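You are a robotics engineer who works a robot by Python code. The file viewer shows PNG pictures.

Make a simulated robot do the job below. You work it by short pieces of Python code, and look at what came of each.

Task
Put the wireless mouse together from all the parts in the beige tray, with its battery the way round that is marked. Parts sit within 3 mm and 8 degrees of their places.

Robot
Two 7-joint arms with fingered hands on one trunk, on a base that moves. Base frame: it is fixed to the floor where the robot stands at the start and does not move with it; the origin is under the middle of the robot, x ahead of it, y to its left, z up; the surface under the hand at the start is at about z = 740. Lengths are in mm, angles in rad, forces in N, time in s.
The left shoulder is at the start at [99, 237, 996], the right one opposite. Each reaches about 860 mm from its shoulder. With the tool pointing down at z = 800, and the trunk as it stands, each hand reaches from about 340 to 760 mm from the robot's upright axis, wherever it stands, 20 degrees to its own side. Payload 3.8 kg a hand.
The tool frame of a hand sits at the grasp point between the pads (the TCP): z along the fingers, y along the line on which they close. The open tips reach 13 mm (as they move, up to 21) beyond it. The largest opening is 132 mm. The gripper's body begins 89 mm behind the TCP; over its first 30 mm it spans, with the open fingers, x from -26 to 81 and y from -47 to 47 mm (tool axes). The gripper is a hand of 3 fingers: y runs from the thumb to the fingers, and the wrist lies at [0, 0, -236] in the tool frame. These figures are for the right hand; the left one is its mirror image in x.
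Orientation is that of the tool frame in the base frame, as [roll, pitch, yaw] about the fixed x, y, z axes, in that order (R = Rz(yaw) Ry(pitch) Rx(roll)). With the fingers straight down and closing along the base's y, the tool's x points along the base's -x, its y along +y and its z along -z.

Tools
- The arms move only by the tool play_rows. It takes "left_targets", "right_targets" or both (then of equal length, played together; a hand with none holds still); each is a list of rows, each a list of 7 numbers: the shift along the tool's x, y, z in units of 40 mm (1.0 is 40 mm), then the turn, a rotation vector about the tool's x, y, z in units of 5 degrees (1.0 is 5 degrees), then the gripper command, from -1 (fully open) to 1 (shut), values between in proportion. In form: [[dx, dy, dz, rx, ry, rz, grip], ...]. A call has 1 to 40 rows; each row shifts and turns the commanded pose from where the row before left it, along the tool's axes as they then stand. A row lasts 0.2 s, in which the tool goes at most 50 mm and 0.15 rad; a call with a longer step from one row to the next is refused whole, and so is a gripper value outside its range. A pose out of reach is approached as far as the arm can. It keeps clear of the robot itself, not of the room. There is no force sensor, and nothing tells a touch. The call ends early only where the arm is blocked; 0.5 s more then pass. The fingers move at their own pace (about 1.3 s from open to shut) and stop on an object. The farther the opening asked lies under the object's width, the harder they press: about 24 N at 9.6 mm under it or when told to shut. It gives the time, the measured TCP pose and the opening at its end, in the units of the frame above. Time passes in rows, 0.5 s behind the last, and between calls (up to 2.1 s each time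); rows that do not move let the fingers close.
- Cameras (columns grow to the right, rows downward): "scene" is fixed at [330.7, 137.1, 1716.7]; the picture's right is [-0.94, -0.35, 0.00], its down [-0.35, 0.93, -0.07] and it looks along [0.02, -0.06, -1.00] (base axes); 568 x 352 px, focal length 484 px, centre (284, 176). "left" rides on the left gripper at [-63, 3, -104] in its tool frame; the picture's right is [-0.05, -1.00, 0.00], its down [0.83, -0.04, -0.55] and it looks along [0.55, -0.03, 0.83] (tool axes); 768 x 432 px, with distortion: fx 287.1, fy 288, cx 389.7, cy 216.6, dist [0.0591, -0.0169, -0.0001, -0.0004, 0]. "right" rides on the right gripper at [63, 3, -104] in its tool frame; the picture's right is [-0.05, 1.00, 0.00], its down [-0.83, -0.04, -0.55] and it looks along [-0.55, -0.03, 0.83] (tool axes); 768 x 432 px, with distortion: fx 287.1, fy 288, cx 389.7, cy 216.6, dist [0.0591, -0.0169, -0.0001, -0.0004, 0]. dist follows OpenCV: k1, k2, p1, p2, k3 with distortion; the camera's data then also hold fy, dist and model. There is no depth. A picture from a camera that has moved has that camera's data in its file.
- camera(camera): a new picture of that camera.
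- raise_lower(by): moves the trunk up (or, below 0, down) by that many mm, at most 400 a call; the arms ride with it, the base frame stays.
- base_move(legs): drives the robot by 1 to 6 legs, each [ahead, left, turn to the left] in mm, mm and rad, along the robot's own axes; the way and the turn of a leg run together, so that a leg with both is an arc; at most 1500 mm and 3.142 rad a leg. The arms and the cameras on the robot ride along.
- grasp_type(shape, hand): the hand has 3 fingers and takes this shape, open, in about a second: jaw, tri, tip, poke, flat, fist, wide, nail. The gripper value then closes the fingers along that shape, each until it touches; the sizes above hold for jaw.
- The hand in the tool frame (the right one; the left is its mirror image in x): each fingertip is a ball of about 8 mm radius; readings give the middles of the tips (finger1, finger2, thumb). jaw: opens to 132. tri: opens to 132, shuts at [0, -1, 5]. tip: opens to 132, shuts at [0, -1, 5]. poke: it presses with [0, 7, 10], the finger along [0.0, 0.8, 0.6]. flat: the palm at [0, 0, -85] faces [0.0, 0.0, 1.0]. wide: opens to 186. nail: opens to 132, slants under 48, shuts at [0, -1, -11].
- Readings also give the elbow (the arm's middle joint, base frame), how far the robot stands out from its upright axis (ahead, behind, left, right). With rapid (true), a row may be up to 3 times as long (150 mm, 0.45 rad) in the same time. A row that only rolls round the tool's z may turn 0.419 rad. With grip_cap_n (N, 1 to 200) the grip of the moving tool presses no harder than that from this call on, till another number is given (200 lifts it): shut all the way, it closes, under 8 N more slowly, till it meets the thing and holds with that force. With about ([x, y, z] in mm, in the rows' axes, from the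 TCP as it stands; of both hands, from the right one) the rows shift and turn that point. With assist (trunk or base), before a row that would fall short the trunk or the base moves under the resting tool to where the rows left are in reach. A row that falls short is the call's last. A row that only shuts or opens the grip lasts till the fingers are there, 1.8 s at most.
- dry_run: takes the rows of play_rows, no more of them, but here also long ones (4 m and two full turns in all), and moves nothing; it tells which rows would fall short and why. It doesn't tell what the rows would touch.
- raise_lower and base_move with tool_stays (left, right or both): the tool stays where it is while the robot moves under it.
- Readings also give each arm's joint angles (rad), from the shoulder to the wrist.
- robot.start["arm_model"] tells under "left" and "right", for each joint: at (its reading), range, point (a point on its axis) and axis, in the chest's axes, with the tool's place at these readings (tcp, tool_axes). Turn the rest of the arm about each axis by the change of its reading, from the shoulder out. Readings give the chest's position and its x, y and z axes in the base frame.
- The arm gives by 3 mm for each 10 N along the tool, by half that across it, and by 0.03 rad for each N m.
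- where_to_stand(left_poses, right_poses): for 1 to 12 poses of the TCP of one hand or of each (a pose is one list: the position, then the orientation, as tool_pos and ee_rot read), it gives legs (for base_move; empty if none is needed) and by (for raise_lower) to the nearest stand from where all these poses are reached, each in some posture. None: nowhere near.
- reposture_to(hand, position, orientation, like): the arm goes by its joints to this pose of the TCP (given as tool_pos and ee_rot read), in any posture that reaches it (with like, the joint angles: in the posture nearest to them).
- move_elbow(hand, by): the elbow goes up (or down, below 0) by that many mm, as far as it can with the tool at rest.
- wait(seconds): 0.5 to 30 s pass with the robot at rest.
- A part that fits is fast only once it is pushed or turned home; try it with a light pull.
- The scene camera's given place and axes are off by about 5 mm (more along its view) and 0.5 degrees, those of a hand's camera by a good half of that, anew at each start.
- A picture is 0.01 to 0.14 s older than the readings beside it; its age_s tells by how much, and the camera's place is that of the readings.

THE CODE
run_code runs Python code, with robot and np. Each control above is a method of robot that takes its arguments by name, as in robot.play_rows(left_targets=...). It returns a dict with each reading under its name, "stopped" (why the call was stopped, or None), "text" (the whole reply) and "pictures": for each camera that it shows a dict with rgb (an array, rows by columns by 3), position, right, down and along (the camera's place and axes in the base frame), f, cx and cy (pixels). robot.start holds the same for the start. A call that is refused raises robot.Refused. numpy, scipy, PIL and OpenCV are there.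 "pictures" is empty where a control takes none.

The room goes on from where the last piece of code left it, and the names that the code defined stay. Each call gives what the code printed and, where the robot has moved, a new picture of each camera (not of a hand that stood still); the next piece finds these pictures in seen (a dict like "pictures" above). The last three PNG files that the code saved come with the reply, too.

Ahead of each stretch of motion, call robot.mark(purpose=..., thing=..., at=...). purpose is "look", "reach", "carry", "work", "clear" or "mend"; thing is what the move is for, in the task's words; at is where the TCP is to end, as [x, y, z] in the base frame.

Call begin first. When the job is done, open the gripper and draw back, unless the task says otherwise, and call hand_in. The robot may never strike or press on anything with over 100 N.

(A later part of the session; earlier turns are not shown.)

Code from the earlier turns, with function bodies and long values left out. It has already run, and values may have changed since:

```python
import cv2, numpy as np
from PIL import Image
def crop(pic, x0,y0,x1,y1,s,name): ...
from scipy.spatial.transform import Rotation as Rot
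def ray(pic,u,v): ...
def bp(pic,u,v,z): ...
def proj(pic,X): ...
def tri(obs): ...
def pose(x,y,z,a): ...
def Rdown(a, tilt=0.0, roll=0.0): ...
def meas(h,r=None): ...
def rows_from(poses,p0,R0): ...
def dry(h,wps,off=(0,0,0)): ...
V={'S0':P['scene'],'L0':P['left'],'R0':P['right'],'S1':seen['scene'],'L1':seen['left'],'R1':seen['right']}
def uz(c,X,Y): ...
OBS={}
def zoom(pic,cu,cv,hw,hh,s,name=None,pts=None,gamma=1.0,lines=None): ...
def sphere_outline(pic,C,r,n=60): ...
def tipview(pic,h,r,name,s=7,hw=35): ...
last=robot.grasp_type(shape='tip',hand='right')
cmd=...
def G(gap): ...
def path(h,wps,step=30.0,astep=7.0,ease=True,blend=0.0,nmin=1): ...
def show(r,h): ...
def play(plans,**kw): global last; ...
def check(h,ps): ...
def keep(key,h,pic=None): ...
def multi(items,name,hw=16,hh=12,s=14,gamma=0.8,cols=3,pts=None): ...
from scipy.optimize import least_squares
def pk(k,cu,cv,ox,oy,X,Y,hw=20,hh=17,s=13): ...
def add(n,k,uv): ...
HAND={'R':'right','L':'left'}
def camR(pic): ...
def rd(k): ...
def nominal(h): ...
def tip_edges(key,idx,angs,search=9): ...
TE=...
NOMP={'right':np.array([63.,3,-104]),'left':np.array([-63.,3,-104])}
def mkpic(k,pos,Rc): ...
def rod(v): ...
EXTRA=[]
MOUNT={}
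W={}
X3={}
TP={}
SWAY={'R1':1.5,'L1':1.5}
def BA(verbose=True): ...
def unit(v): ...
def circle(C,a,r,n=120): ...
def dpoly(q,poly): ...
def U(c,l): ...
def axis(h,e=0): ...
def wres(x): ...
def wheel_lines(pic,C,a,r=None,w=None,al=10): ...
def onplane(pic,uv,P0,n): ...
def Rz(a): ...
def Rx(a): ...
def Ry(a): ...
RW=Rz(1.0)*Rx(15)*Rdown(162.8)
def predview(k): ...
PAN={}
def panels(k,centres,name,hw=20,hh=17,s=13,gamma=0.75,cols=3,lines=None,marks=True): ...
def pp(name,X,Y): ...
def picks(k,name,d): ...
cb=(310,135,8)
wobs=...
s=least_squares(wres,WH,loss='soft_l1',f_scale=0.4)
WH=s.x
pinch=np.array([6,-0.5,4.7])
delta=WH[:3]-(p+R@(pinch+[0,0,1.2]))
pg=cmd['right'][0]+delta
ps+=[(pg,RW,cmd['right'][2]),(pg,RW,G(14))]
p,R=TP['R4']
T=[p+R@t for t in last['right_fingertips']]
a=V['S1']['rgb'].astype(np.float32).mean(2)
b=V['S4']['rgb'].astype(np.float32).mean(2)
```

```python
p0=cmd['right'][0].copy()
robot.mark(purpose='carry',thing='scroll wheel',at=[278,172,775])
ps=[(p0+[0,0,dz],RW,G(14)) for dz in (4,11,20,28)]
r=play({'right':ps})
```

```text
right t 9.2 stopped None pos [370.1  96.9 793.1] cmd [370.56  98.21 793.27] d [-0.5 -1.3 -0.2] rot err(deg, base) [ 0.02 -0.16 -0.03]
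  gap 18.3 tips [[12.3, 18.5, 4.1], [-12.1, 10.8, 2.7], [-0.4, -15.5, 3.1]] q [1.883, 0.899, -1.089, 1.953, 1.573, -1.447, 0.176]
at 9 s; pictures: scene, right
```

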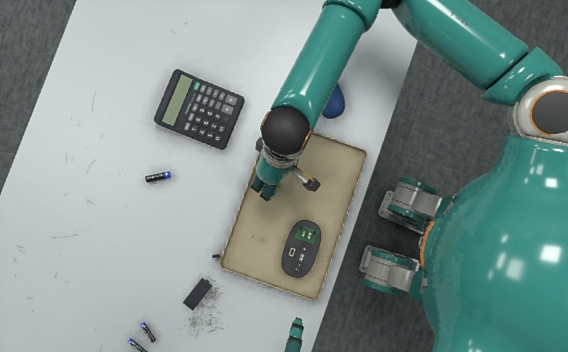

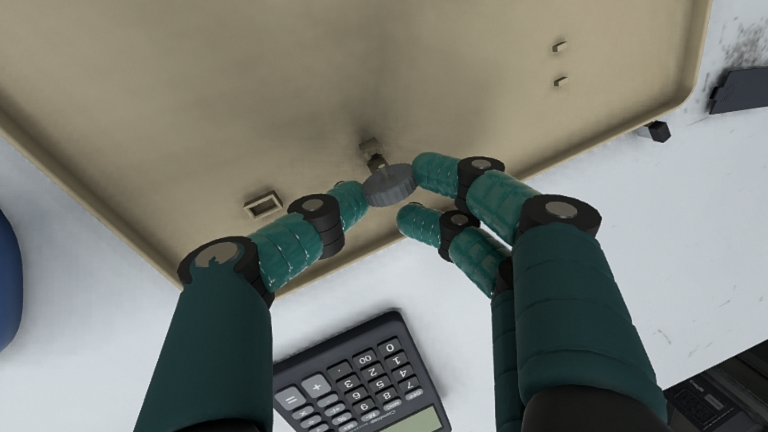

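```python
keep('R5','right');predview('R5')
p0=cmd['right'][0].copy()
tgt=p0+[-92.5,72.5,11]
ps=path('right',[(p0+[-25,20,13],None,None),(tgt,None,None)],step=25)
print(check('right',ps))
r=play({'right':ps})
```

```text
every row is in reach
right fingertips at the last pose, as now bent (base frame): [[273.0, 190.0, 805.0], [294.0, 177.0, 803.0], [275.0, 155.0, 798.0]]
right t 10.9 stopped None pos [278.7 170.1 804.3] cmd [278.06 170.71 804.27] d [ 0.6 -0.6  0. ] rot err(deg, base) [-0.02 -0.27 -0.03]
  gap 15.4 tips [[12.3, 18.5, 4.1], [-11.8, 12.0, 4.5], [0.3, -17.2, 3.5]] q [1.983, 0.686, -1.136, 2.105, 1.513, -1.466, 0.562]
at 11 s; pictures: scene, right
```

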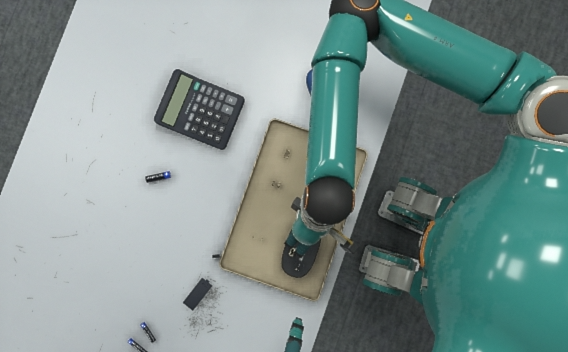

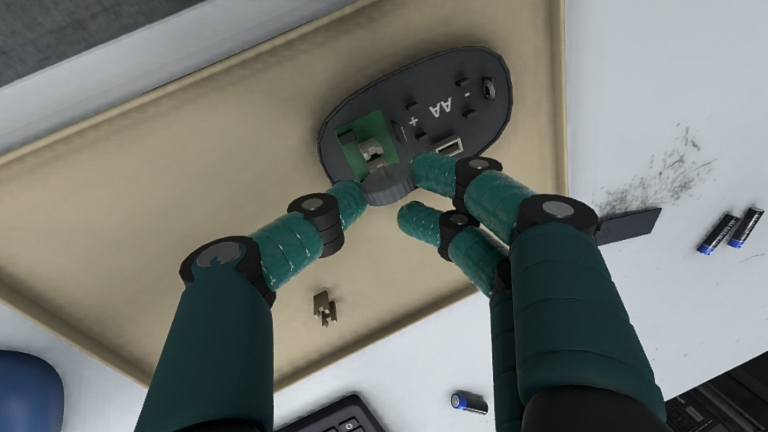

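```python
keep('R6','right');predview('R6');V['S6']=seen['scene']
zoom(W['R6'],382,160,55,52,12,'a.png',gamma=0.55)
zoom(W['R6'],450,110,70,60,10,'b.png',gamma=0.55)
zoom(W['R5'],385,172,42,42,12,'c.png',gamma=0.55)
```

```text
a.png crop (327, 108, 12)
b.png crop (380, 50, 10)
c.png crop (343, 130, 12)
at 11 s; pictures: a.png, b.png, c.png
```

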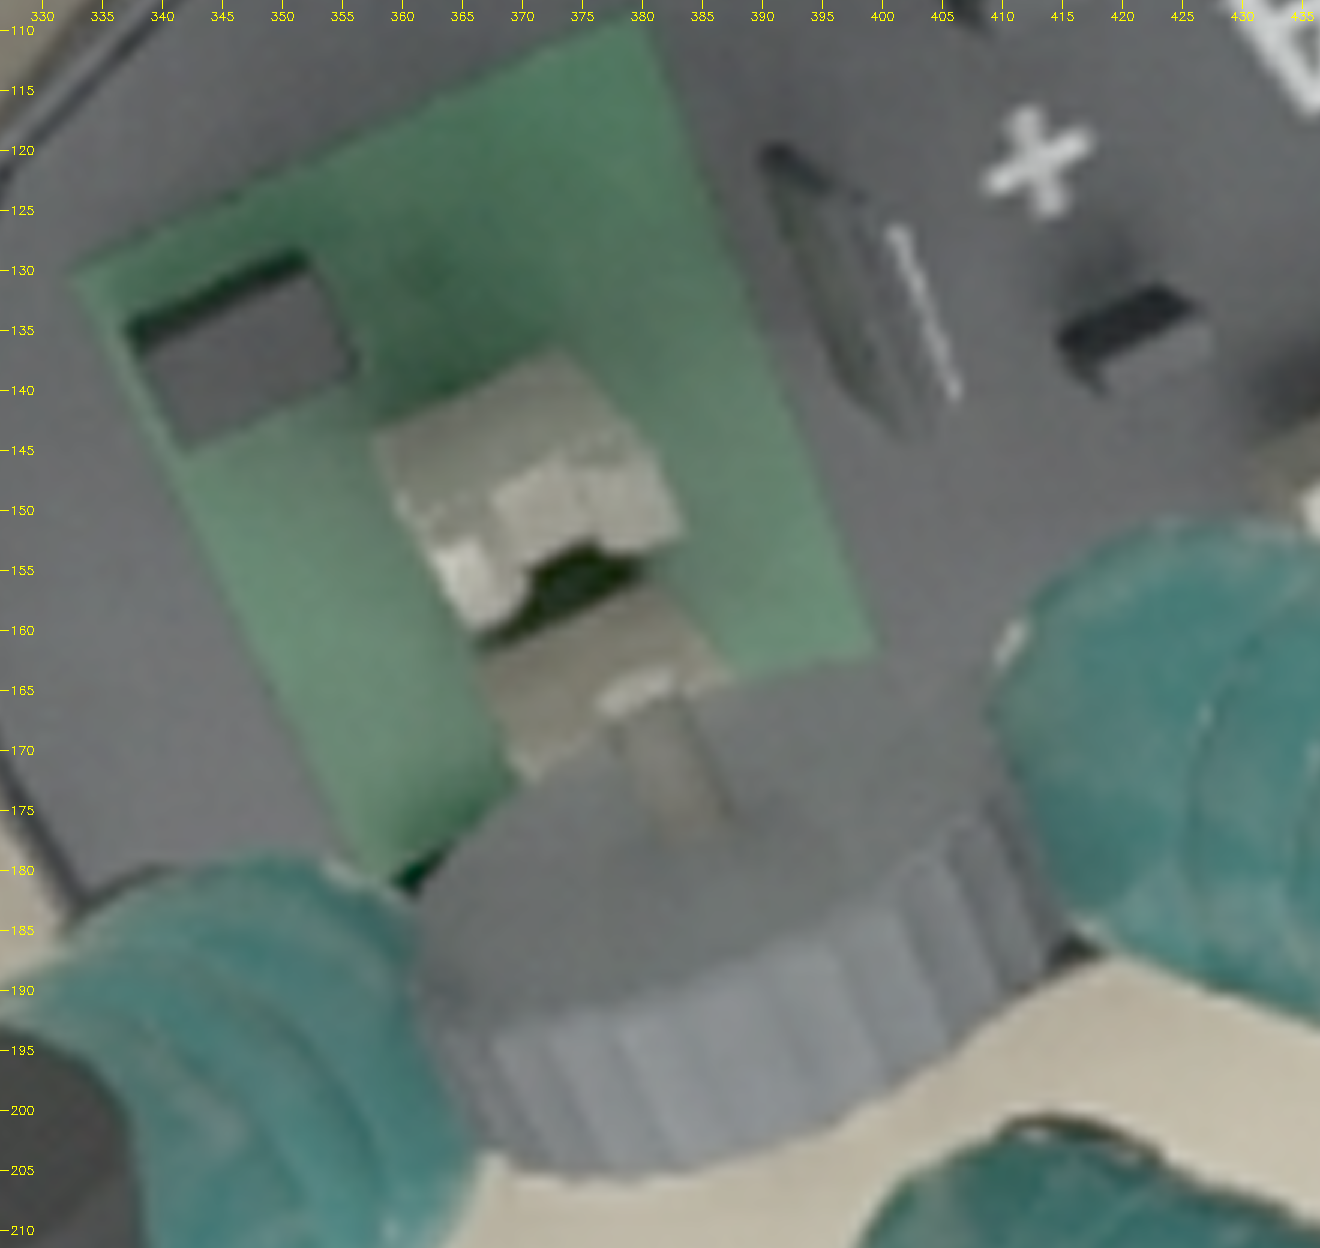

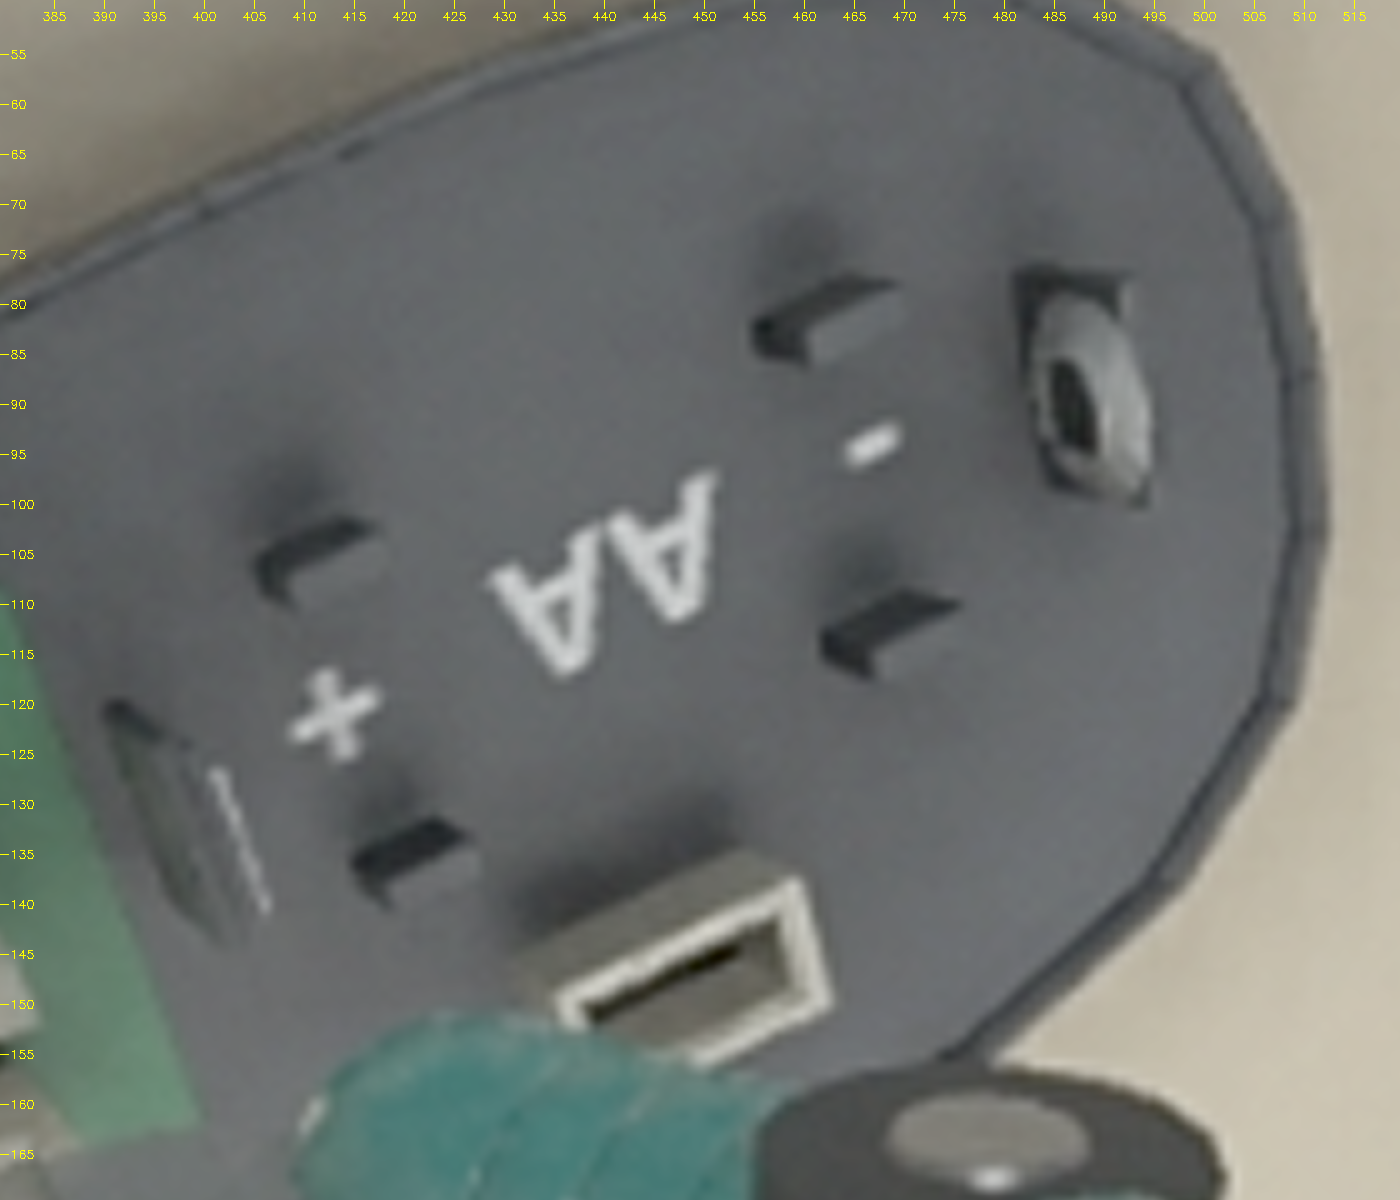

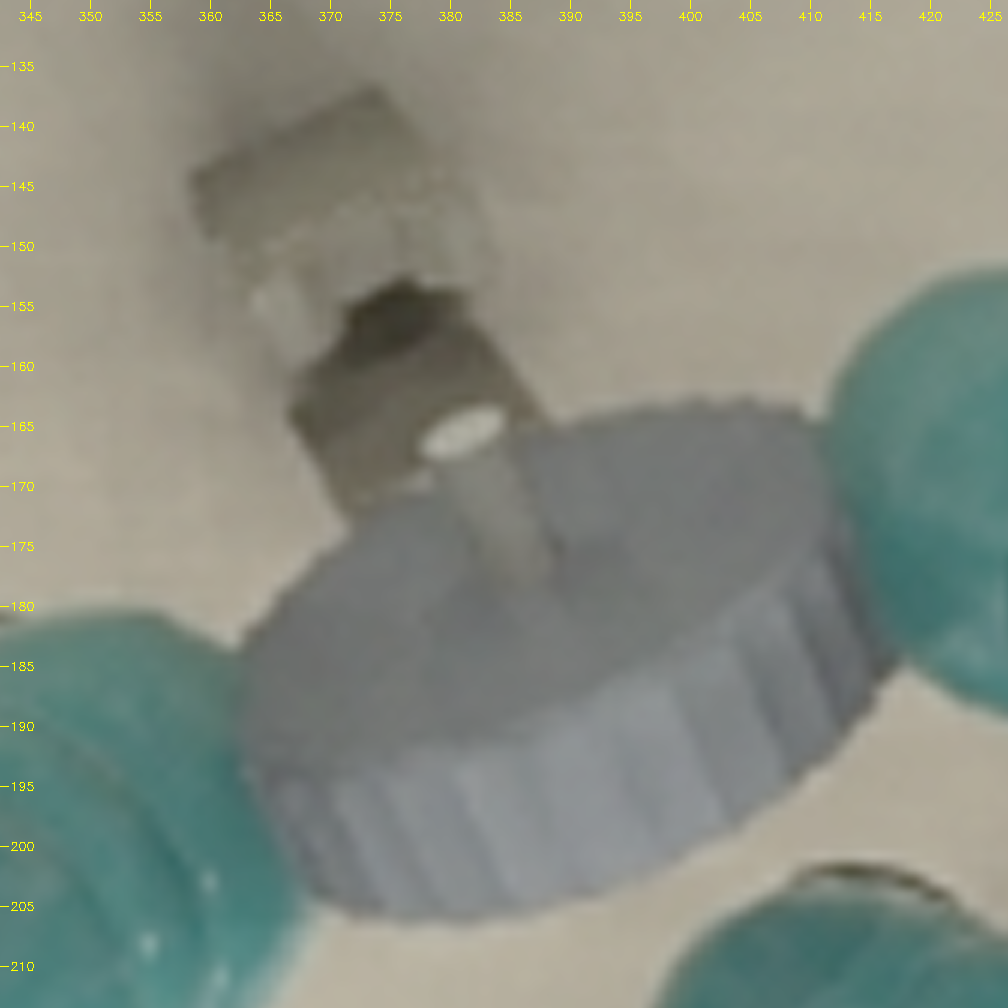

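```python
BODY={n:'mouse' for n in OBS if n.split('_')[0] in('pcb','plus','minus','so','fk')}
BODY.update({n:'tray' for n in OBS if n.split('_')[0] in('si','post')})
EPOCH={}   # (body,view)->epoch name ; default: none (start place)
EP={}
def body_of(n):
    if n in BODY: return BODY[n]
    return 'mouse' if n.startswith('m_') else ('tray' if n.startswith('t_') else 'world')
PIV=np.array([272.,205,0])
def mv(X,e):
    c,s=np.cos(e[2]/1000),np.sin(e[2]/1000);M=np.array([[c,-s,0],[s,c,0],[0,0,1]])
    return (np.array(X)-PIV)@M.T+PIV+[e[0],e[1],0]
def unmv(X,e):
    c,s=np.cos(e[2]/1000),np.sin(e[2]/1000);M=np.array([[c,-s,0],[s,c,0],[0,0,1]])
    return (np.array(X)-PIV-[e[0],e[1],0])@M+PIV
def ep_of(n,k): return EPOCH.get((body_of(n),k))
def Xin(n,k):
    e=ep_of(n,k);return X3[n] if e is None else mv(X3[n],EP.get(e,np.zeros(3)))
from scipy.sparse import lil_matrix
XPREV={}
def BA(verbose=True,only=None):
    keys=[k for k in V if k[0] in 'RL' and (any(k in o for o in OBS.values()) or any(kk==k for kk,_ in TE))]
    skeys=[k for k in V if k[0]=='S']
    names=[n for n in OBS if len(OBS[n])>=2]
    NR={h:nominal(h)[1].as_matrix() for h in NOMP}
    eps=sorted(set(EPOCH.values()))
    X0={n:X3[n] if n in X3 else tri([(W.get(k,V[k]),*uv) for k,uv in OBS[n].items()])[0] for n in names}
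    tk=list(TE);o1=19;o2=o1+6*len(keys);oe=o2+3*len(tk);o3=oe+3*len(eps)
    x0=np.r_[XPREV.get('g',np.r_[np.zeros(18),7.7]),np.concatenate([XPREV.get(k,np.zeros(6)) for k in keys]),np.zeros(3*len(tk)),np.concatenate([EP.get(e,np.zeros(3)) for e in eps]) if eps else [],np.concatenate([X0[n] for n in names])]
    M0={k:(meas(HAND[k[0]],rd(k))[0],meas(HAND[k[0]],rd(k))[1].as_matrix()) for k in keys}
    CR={k:camR(V[k]).as_matrix() for k in keys+['S1']}
    groups={}
    for j,n in enumerate(names):
        for k in OBS[n]: groups.setdefault((k,ep_of(n,k)),[]).append(j)
    UV={g:np.array([OBS[names[j]][g[0]] for j in js]) for g,js in groups.items()}
    def rv(M): return 0.5*np.array([M[2,1]-M[1,2],M[0,2]-M[2,0],M[1,0]-M[0,1]])
    def unpack(x):
        mo={'right':(NOMP['right']+x[0:3],NR['right']@rod(x[3:6]/1000)),'left':(NOMP['left']+x[6:9],NR['left']@rod(x[9:12]/1000))}
        Rs=CR['S1']@rod(x[15:18]/1000)
        pics={k:mkpic(k,V['S1']['position']+x[12:15],Rs) for k in skeys};tp={}
        for i,k in enumerate(keys):
            d=x[o1+6*i:o1+6*i+6];p=M0[k][0]+d[:3];R=rod(d[3:]/1000)@M0[k][1];m=mo[HAND[k[0]]]
            pics[k]=mkpic(k,p+R@m[0],R@m[1]);tp[k]=(p,R)
        return mo,pics,tp,x[o3:].reshape(-1,3),{e:x[oe+3*i:oe+3*i+3] for i,e in enumerate(eps)}
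    TR={t:np.array([ray(dict(V[t[0]],position=np.zeros(3),right=np.eye(3)[0],down=np.eye(3)[1],along=np.eye(3)[2]),*q)[1] for q in TE[t]]) for t in tk}
    def res(x,det=False):
        mo,pics,tp,XA,E=unpack(x)
        r=[x[0:3]/2.2,x[3:6]/4.5,x[6:9]/2.2,x[9:12]/4.5,x[12:15]/np.array([4,4,10]),x[15:18]/8,[(x[18]-7.7)/0.4]]
        for i,k in enumerate(keys):
            d=x[o1+6*i:o1+6*i+6];h=HAND[k[0]];sw=SWAY.get(k,1);p,R=tp[k]
            r+=[d[:3]/(0.55*sw),d[3:]/(1.3*sw),(p+R@NOMP[h]-V[k]['position'])/(1.2*sw),rv(R@NR[h]@CR[k].T)*1000/(1.5*sw)]
        for e in eps: r.append(E[e]/np.array([5,5,30]))
        D={}
        for g,js in groups.items():
            Xg=XA[js] if g[1] is None else mv(XA[js],E[g[1]])
            e=proj(pics[g[0]],Xg)-UV[g];D[g]=e
            e=e.ravel()/0.35;r.append(np.sign(e)*np.sqrt(2*4*(np.sqrt(1+e*e/4)-1)))
        for j,t in enumerate(tk):
            d=x[o2+3*j:o2+3*j+3];h=HAND[t[0][0]];m=mo[h]
            C=m[1].T@(np.array(rd(t[0])[h+'_fingertips'][t[1]])+d-m[0])
            dist=np.sqrt(np.maximum(C@C-(TR[t]@C)**2,0))
            r+=[d/0.7,(dist-x[18])/0.6]
        if EXTRA:
            X=dict(zip(names,XA))
            for f in EXTRA: r.append(np.array(f(X,E)))
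        return D if det else np.concatenate(r)
    x=x0.copy()
    for it in range(12):
        r0=res(x);J=np.empty((len(r0),len(x)))
        for i in range(len(x)):
            xx=x.copy();xx[i]+=1e-4;J[:,i]=(res(xx)-r0)/1e-4
        H=J.T@J;dx=-np.linalg.solve(H+1e-6*np.eye(len(x)),J.T@r0);a=1.0
        while a>1e-3 and (res(x+a*dx)**2).sum()>(r0**2).sum(): a/=2
        x=x+a*dx
        if np.abs(a*dx).max()<0.02: break
    mo,pics,tp,XA,E=unpack(x);MOUNT.update(mo);W.update(pics);X3.update(dict(zip(names,XA.copy())));TP.update(tp);EP.update(E)
    XPREV['g']=x[:19].copy()
    for i,k in enumerate(keys): XPREV[k]=x[o1+6*i:o1+6*i+6].copy()
    sd=np.sqrt(np.diag(np.linalg.inv(H+1e-6*np.eye(len(x)))))
    if verbose:
        print('cost',round((res(x)**2).sum(),1),'n',len(r0)-len(x),'it',it);print('right',x[0:6].round(1),sd[0:6].round(1));print('left',x[6:12].round(1),sd[6:12].round(1));print('scene',x[12:18].round(1),'rtip',x[18].round(2))
        print('; '.join(k+str(XPREV[k].round(1)) for k in keys[-5:]));print({e:E[e].round(1) for e in eps})
        D=res(x,True)
        for g in D:
            for j,e in zip(groups[g],D[g]):
                if np.linalg.norm(e)>0.9: print('  big',g[0],names[j],e.round(1))
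        for j,n in enumerate(names):
            if only is not None and body_of(n) in only: print(n,XA[j].round(1),sd[o3+3*j:o3+3*j+3].round(1))
for k in ['R4','R5','R6','S6']: EPOCH[('tray',k)]='t1';EPOCH[('mouse',k)]='m1'
W['S6']=W['S1']|{'rgb':V['S6']['rgb']}
ca=(327,108,12);cb=(380,50,10)
for n,q in dict(plus=(1038,162),fk_fm=(470,585),fk_rm=(640,512)).items(): add(n,'R6',uz(ca,*q))
for n,q in dict(minus=(873,444),so_fm=(555,1000),so_rm=(798,876),so_rp=(835,1003)).items(): add(n,'R6',uz(cb,*q))
picks('R4','c.png',dict(post_n=(300,207),post_f=(818,213),rc_mm=(1305,233),rc_mp=(1405,152),rc_pp=(1442,308),rc_pm=(1350,382)))
panels('R6',['pcb_rm',(324,308),(470,403)],'a.png',hw=26,hh=26,s=10,marks=False,gamma=0.6)
panels('R5',[(263,204),'post_n','post_f','rc_mm'],'b.png',hw=26,hh=22,s=10,cols=2)
zoom(W['L0'],455,166,58,30,13,'c.png',gamma=0.55)
```

```text
c.png crop (397, 136, 13)
at 11 s; pictures: a.png, b.png, c.png
```

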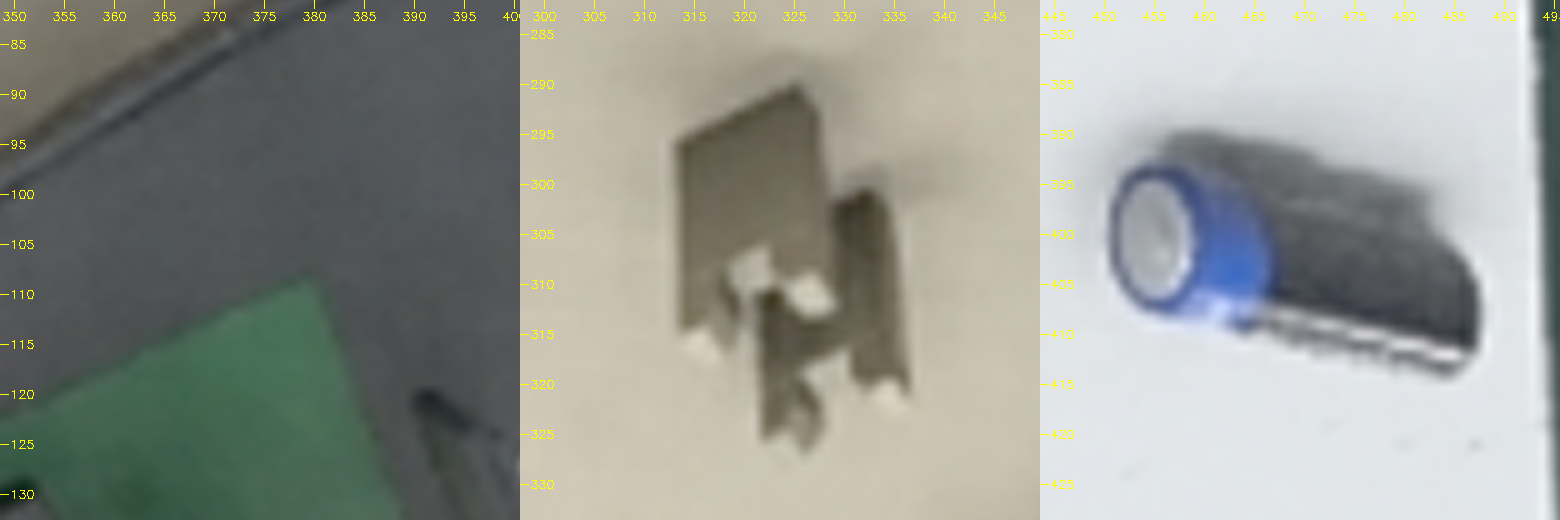

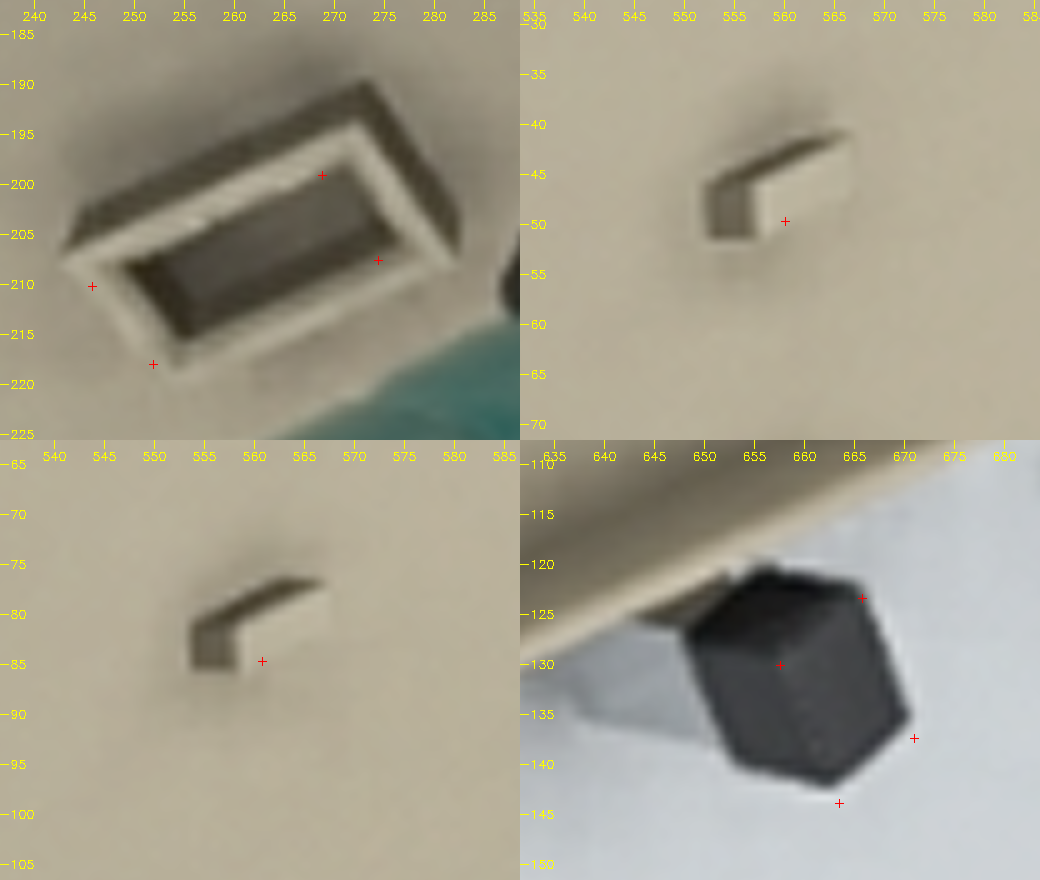

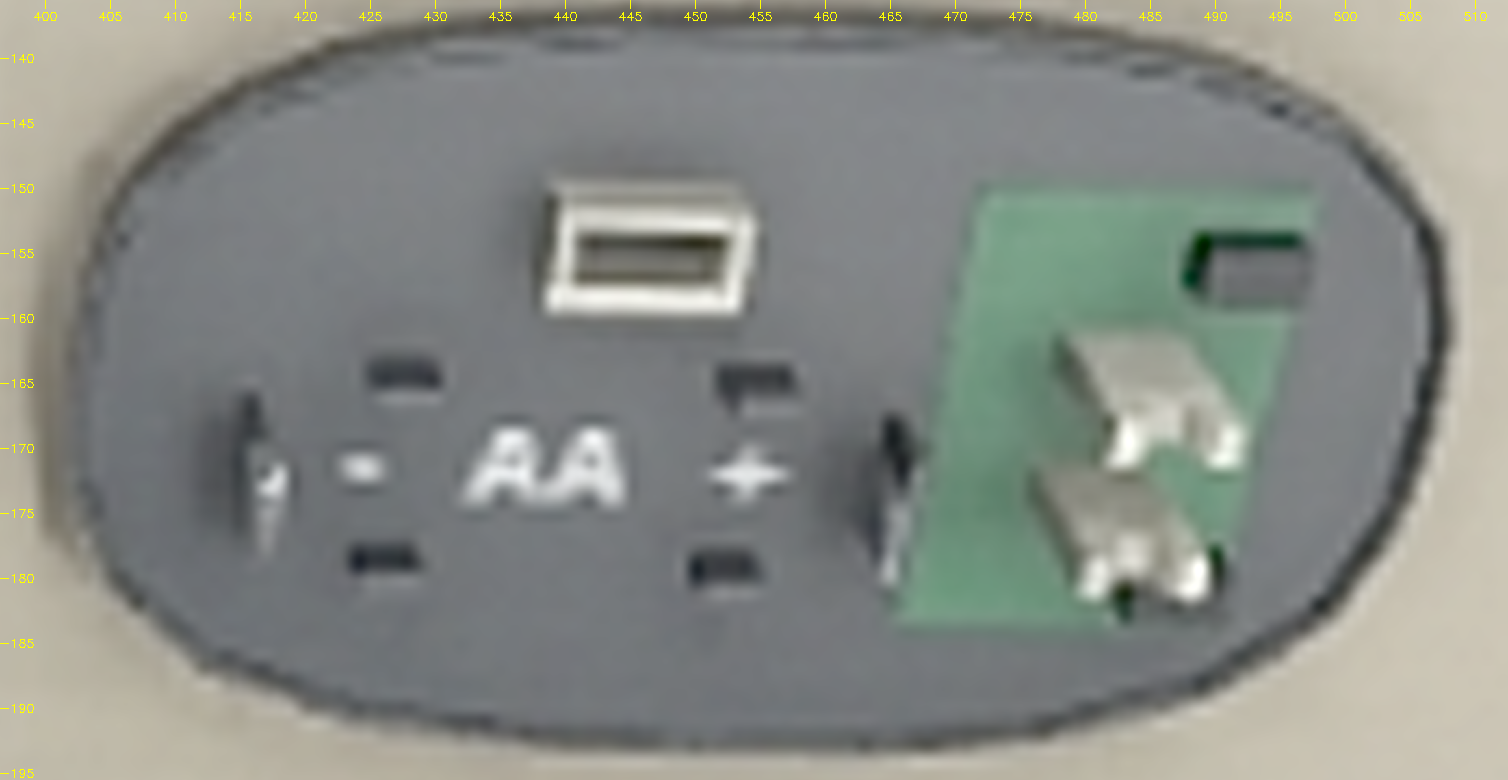

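```python
picks('R6','a.png',dict(pcb_rm=(314,277),t_fb_m=(675,146),t_fb_p=(797,84)))
picks('R5','b.png',dict(si_mm=(120,264),si_mp=(346,160),si_pp=(403,244),si_pm=(184,345),post_n=(802,195),post_f=(282,632),rc_mm=(773,650),rc_mp=(860,583),rc_pp=(912,718),rc_pm=(831,790)))
for k,c,a,b in [('R2',(364,132,20),(420,98),(760,78)),('R3',(310,135,8),(372,100),(508,40)),('R4',(320,135,11),(500,282),(710,183)),('R5',(343,130,12),(188,178),(374,86))]:
    add('t_fb_m',k,uz(c,*a));add('t_fb_p',k,uz(c,*b))
BA(only=['mouse','tray'])
def fitwheel(k,obs,x0,fixr=True):
    # wheel pose in the room from one view
    def f(x):
        a=axis(x[3],x[4]);C=x[:3];r=[]
        for s,q in obs:
            if s=='ax': r.append((proj(W[k],C-9*a)[0]-q)*1.5)
            else: r.append(dpoly(q,proj(W[k],circle(C+s*WH[5]/2*a,a,WH[4]))))
        p,R=TP[k];loc=R.T@(C-p)
        r.append([(loc[2]-x0[5])/1.0]);return np.concatenate(r)
    s=least_squares(f,x0[:5],loss='soft_l1',f_scale=0.4);p,R=TP[k]
    print(k,'wheel',s.x.round(2),'in tool',(R.T@(s.x[:3]-p)).round(2),'res',np.std(s.fun).round(2),'sd',np.sqrt(np.diag(np.linalg.inv(s.jac.T@s.jac))).round(2)*0.3);return s.x
p,R=TP['R4'];print('wheel in tool at grasp',R.T@(mv(WH[:3],EP['t1'])-p))
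w5=fitwheel('R5',[(-1,U((343,130,12),[(250,632),(300,570),(350,528),(600,415),(700,401),(780,408),(350,762),(450,745),(550,712),(650,670),(750,600)])),(1,U((343,130,12),[(350,915),(450,926),(550,912),(650,878),(750,820),(830,750),(880,695)])),('ax',np.array(uz((343,130,12),463,433)))],[365,101,788,1,0,5.5])
w6=fitwheel('R6',[(-1,U(ca,[(420,897),(470,833),(530,785),(760,675),(850,657),(520,1022),(620,1003),(720,970),(820,925),(920,855)])),(1,U(ca,[(520,1172),(620,1182),(720,1168),(820,1132),(920,1075),(1000,1012),(1050,965)])),('ax',np.array(uz(ca,636,692)))],[272,173,799,1,0,5.5])
print('fork prongs now',[Xin(n,'R6').round(1) for n in ['fk_fm','fk_rm','fk_fp','fk_rp']])
z0=Xin('pcb_rm','R6')[2]
for nm,q in dict(nb_f=(372,432),nb_r=(555,347),fb_f=(472,655),fb_r=(650,577),pcb_fm=(70,277)).items(): print(nm,bp(W['R6'],*uz(ca,*q),z0).round(2))
```

```text
cost 105.1 n 302 it 6
right [-0.4  0.9 -1.9  1.5  1.7 -0.5] [0.5 0.5 0.7 2.6 2.7 2.1]
left [ 2.1  1.7 -0.5 -2.  -2.2 -2.1] [1.3 1.3 1.3 3.7 3.1 3. ]
scene [ 0.4  0.9  7.5 -3.6 -3.  -2.1] rtip 7.76
R2[ 1.1 -0.3 -0.7 -0.1 -0.1  0.3]; R3[ 0.2  0.1 -0.1  0.4 -0.8 -0.9]; R4[-0.3 -0.  -0.1  0.   0.1  0.1]; R5[ 0.8  0.2  0.3  0.3  0.9 -0.1]; R6[ 0.1 -0.4 -0.2  0.1 -0.2  0. ]
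{'m1': array([0.5, 0.7, 9.6]), 't1': array([-0.1,  1.2,  4.1])}
pcb_rp [292.7 188.  752.8] [0.8 0.9 1.8]
pcb_fp [293.3 160.6 752.6] [0.8 1.  1.8]
pcb_rm [252.7 187.3 752.9] [1.  0.9 1.7]
plus [266.3 202.6 752.2] [0.9 0.8 1.7]
minus [265.1 236.1 752.3] [0.9 0.8 1.6]
so_rp [291.8 224.1 759.7] [0.8 0.8 1.5]
so_fp [292.3 208.  759.9] [0.8 0.9 1.8]
so_fm [283.9 208.  760.4] [0.8 0.8 1.6]
so_rm [283.4 223.7 759.8] [0.8 0.8 1.5]
fk_rp [279.  177.9 771.2] [0.9 1.  1.7]
fk_fp [279.4 170.2 772.3] [0.9 1.  1.7]
fk_rm [267.1 177.4 771.1] [0.9 0.9 1.6]
fk_fm [267.2 169.4 771.2] [0.9 1.  1.7]
si_mm [363.6  28.7 750. ] [0.7 0.6 1.4]
si_mp [363.3  41.5 749.2] [0.6 0.6 1.4]
si_pp [369.4  41.1 747.9] [0.7 0.6 1.4]
si_pm [369.2  28.6 749.4] [0.7 0.6 1.4]
post_n [353.4 215.4 748.1] [0.6 0.6 1. ]
post_f [371.5 215.9 747.9] [0.6 0.6 1. ]
t_fb_m [356.9  95.3 745.4] [0.6 0.4 1.4]
t_fb_p [356.8 105.  745. ] [0.6 0.4 1.3]
wheel in tool at grasp [6.379 0.273 5.297]
R5 wheel [365.75 100.77 788.73   1.94   1.58] in tool [5.6  0.82 5.53] res 0.27 sd [0.129 0.084 0.273 0.402 0.303]
R6 wheel [273.12 173.03 799.35   2.83   1.85] in tool [5.99 0.31 5.49] res 0.19 sd [0.138 0.093 0.282 0.438 0.288]
fork prongs now [array([268.1, 170.1, 771.2]), array([267.9, 178. , 771.1]), array([280.3, 171. , 772.3]), array([279.8, 178.7, 771.2])]
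nb_f [265.76 169.58 752.87]
nb_r [265.54 178.91 752.87]
fb_f [277.42 169.87 752.87]
fb_r [277.42 179.22 752.87]
pcb_fm [254.27 159.93 752.87]
at 11 s; pictures: none, as the robot has not moved
```

```python
def movepart(h,Cnow,Ctgt,dR=None):
    """new commanded pose that takes a held point Cnow to Ctgt (room frame), turning by dR about it"""
    dR=dR or Rot.identity();p,R,g=cmd[h]
    return np.array(Ctgt)+dR.apply(p-np.array(Cnow)),dR*R
q,Q=movepart('right',w6[:3],[273.6,174.4,785.5],Rz(-0.8)*Ry(1.5))
robot.mark(purpose='carry',thing='scroll wheel',at=(q-[0,0,17.6]).round(1).tolist())
r=play({'right':path('right',[(q,Q,None)],step=7)})
```

```text
right t 12.0 stopped None pos [280.6 169.4 790.9] cmd [278.64 172.01 790.29] d [ 2.  -2.6  0.6] rot err(deg, base) [ 0.03 -0.12  0.11]
  gap 15.9 tips [[11.2, 17.2, 4.7], [-11.8, 12.0, 4.5], [0.3, -17.2, 3.5]] q [1.951, 0.682, -1.15, 2.086, 1.503, -1.449, 0.548]
at 12 s; pictures: scene, right
```

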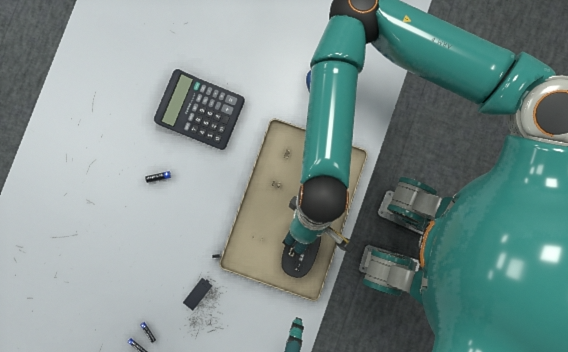

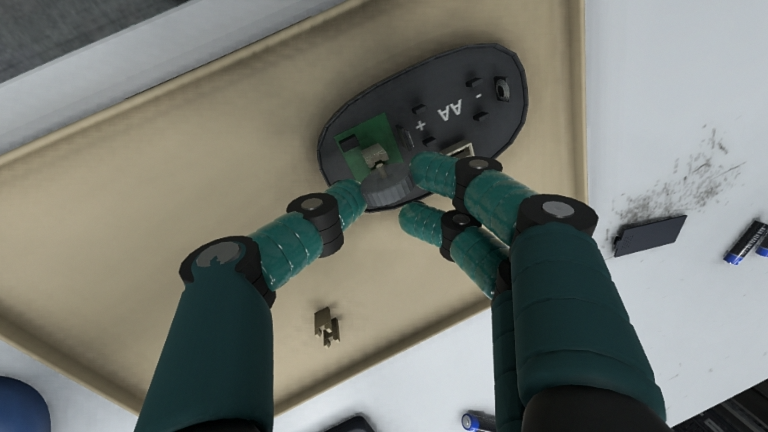

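```python
keep('R7','right');predview('R7')
for b,e in [('tray','t1'),('mouse','m1')]: EPOCH[(b,'R7')]=e;EPOCH[(b,'L7')]=e
keep('L7','left',robot.camera(camera='left')['pictures']['left']);predview('L7')
allp=lambda k:proj(W[k],np.array([Xin(n,k) for n in X3 if (X3[n]-W[k]['position'])@W[k]['along']>20]))
zoom(W['R7'],385,160,58,52,12,'a.png',gamma=0.55,pts=allp('R7'))
zoom(W['R7'],455,115,70,60,10,'b.png',gamma=0.55,pts=allp('R7'))
zoom(W['L7'],600,75,75,55,9,'c.png',gamma=0.55,pts=allp('L7'))
```

```text
a.png crop (327, 108, 12)
b.png crop (385, 55, 10)
c.png crop (525, 20, 9)
at 12 s; pictures: a.png, b.png, c.png
```

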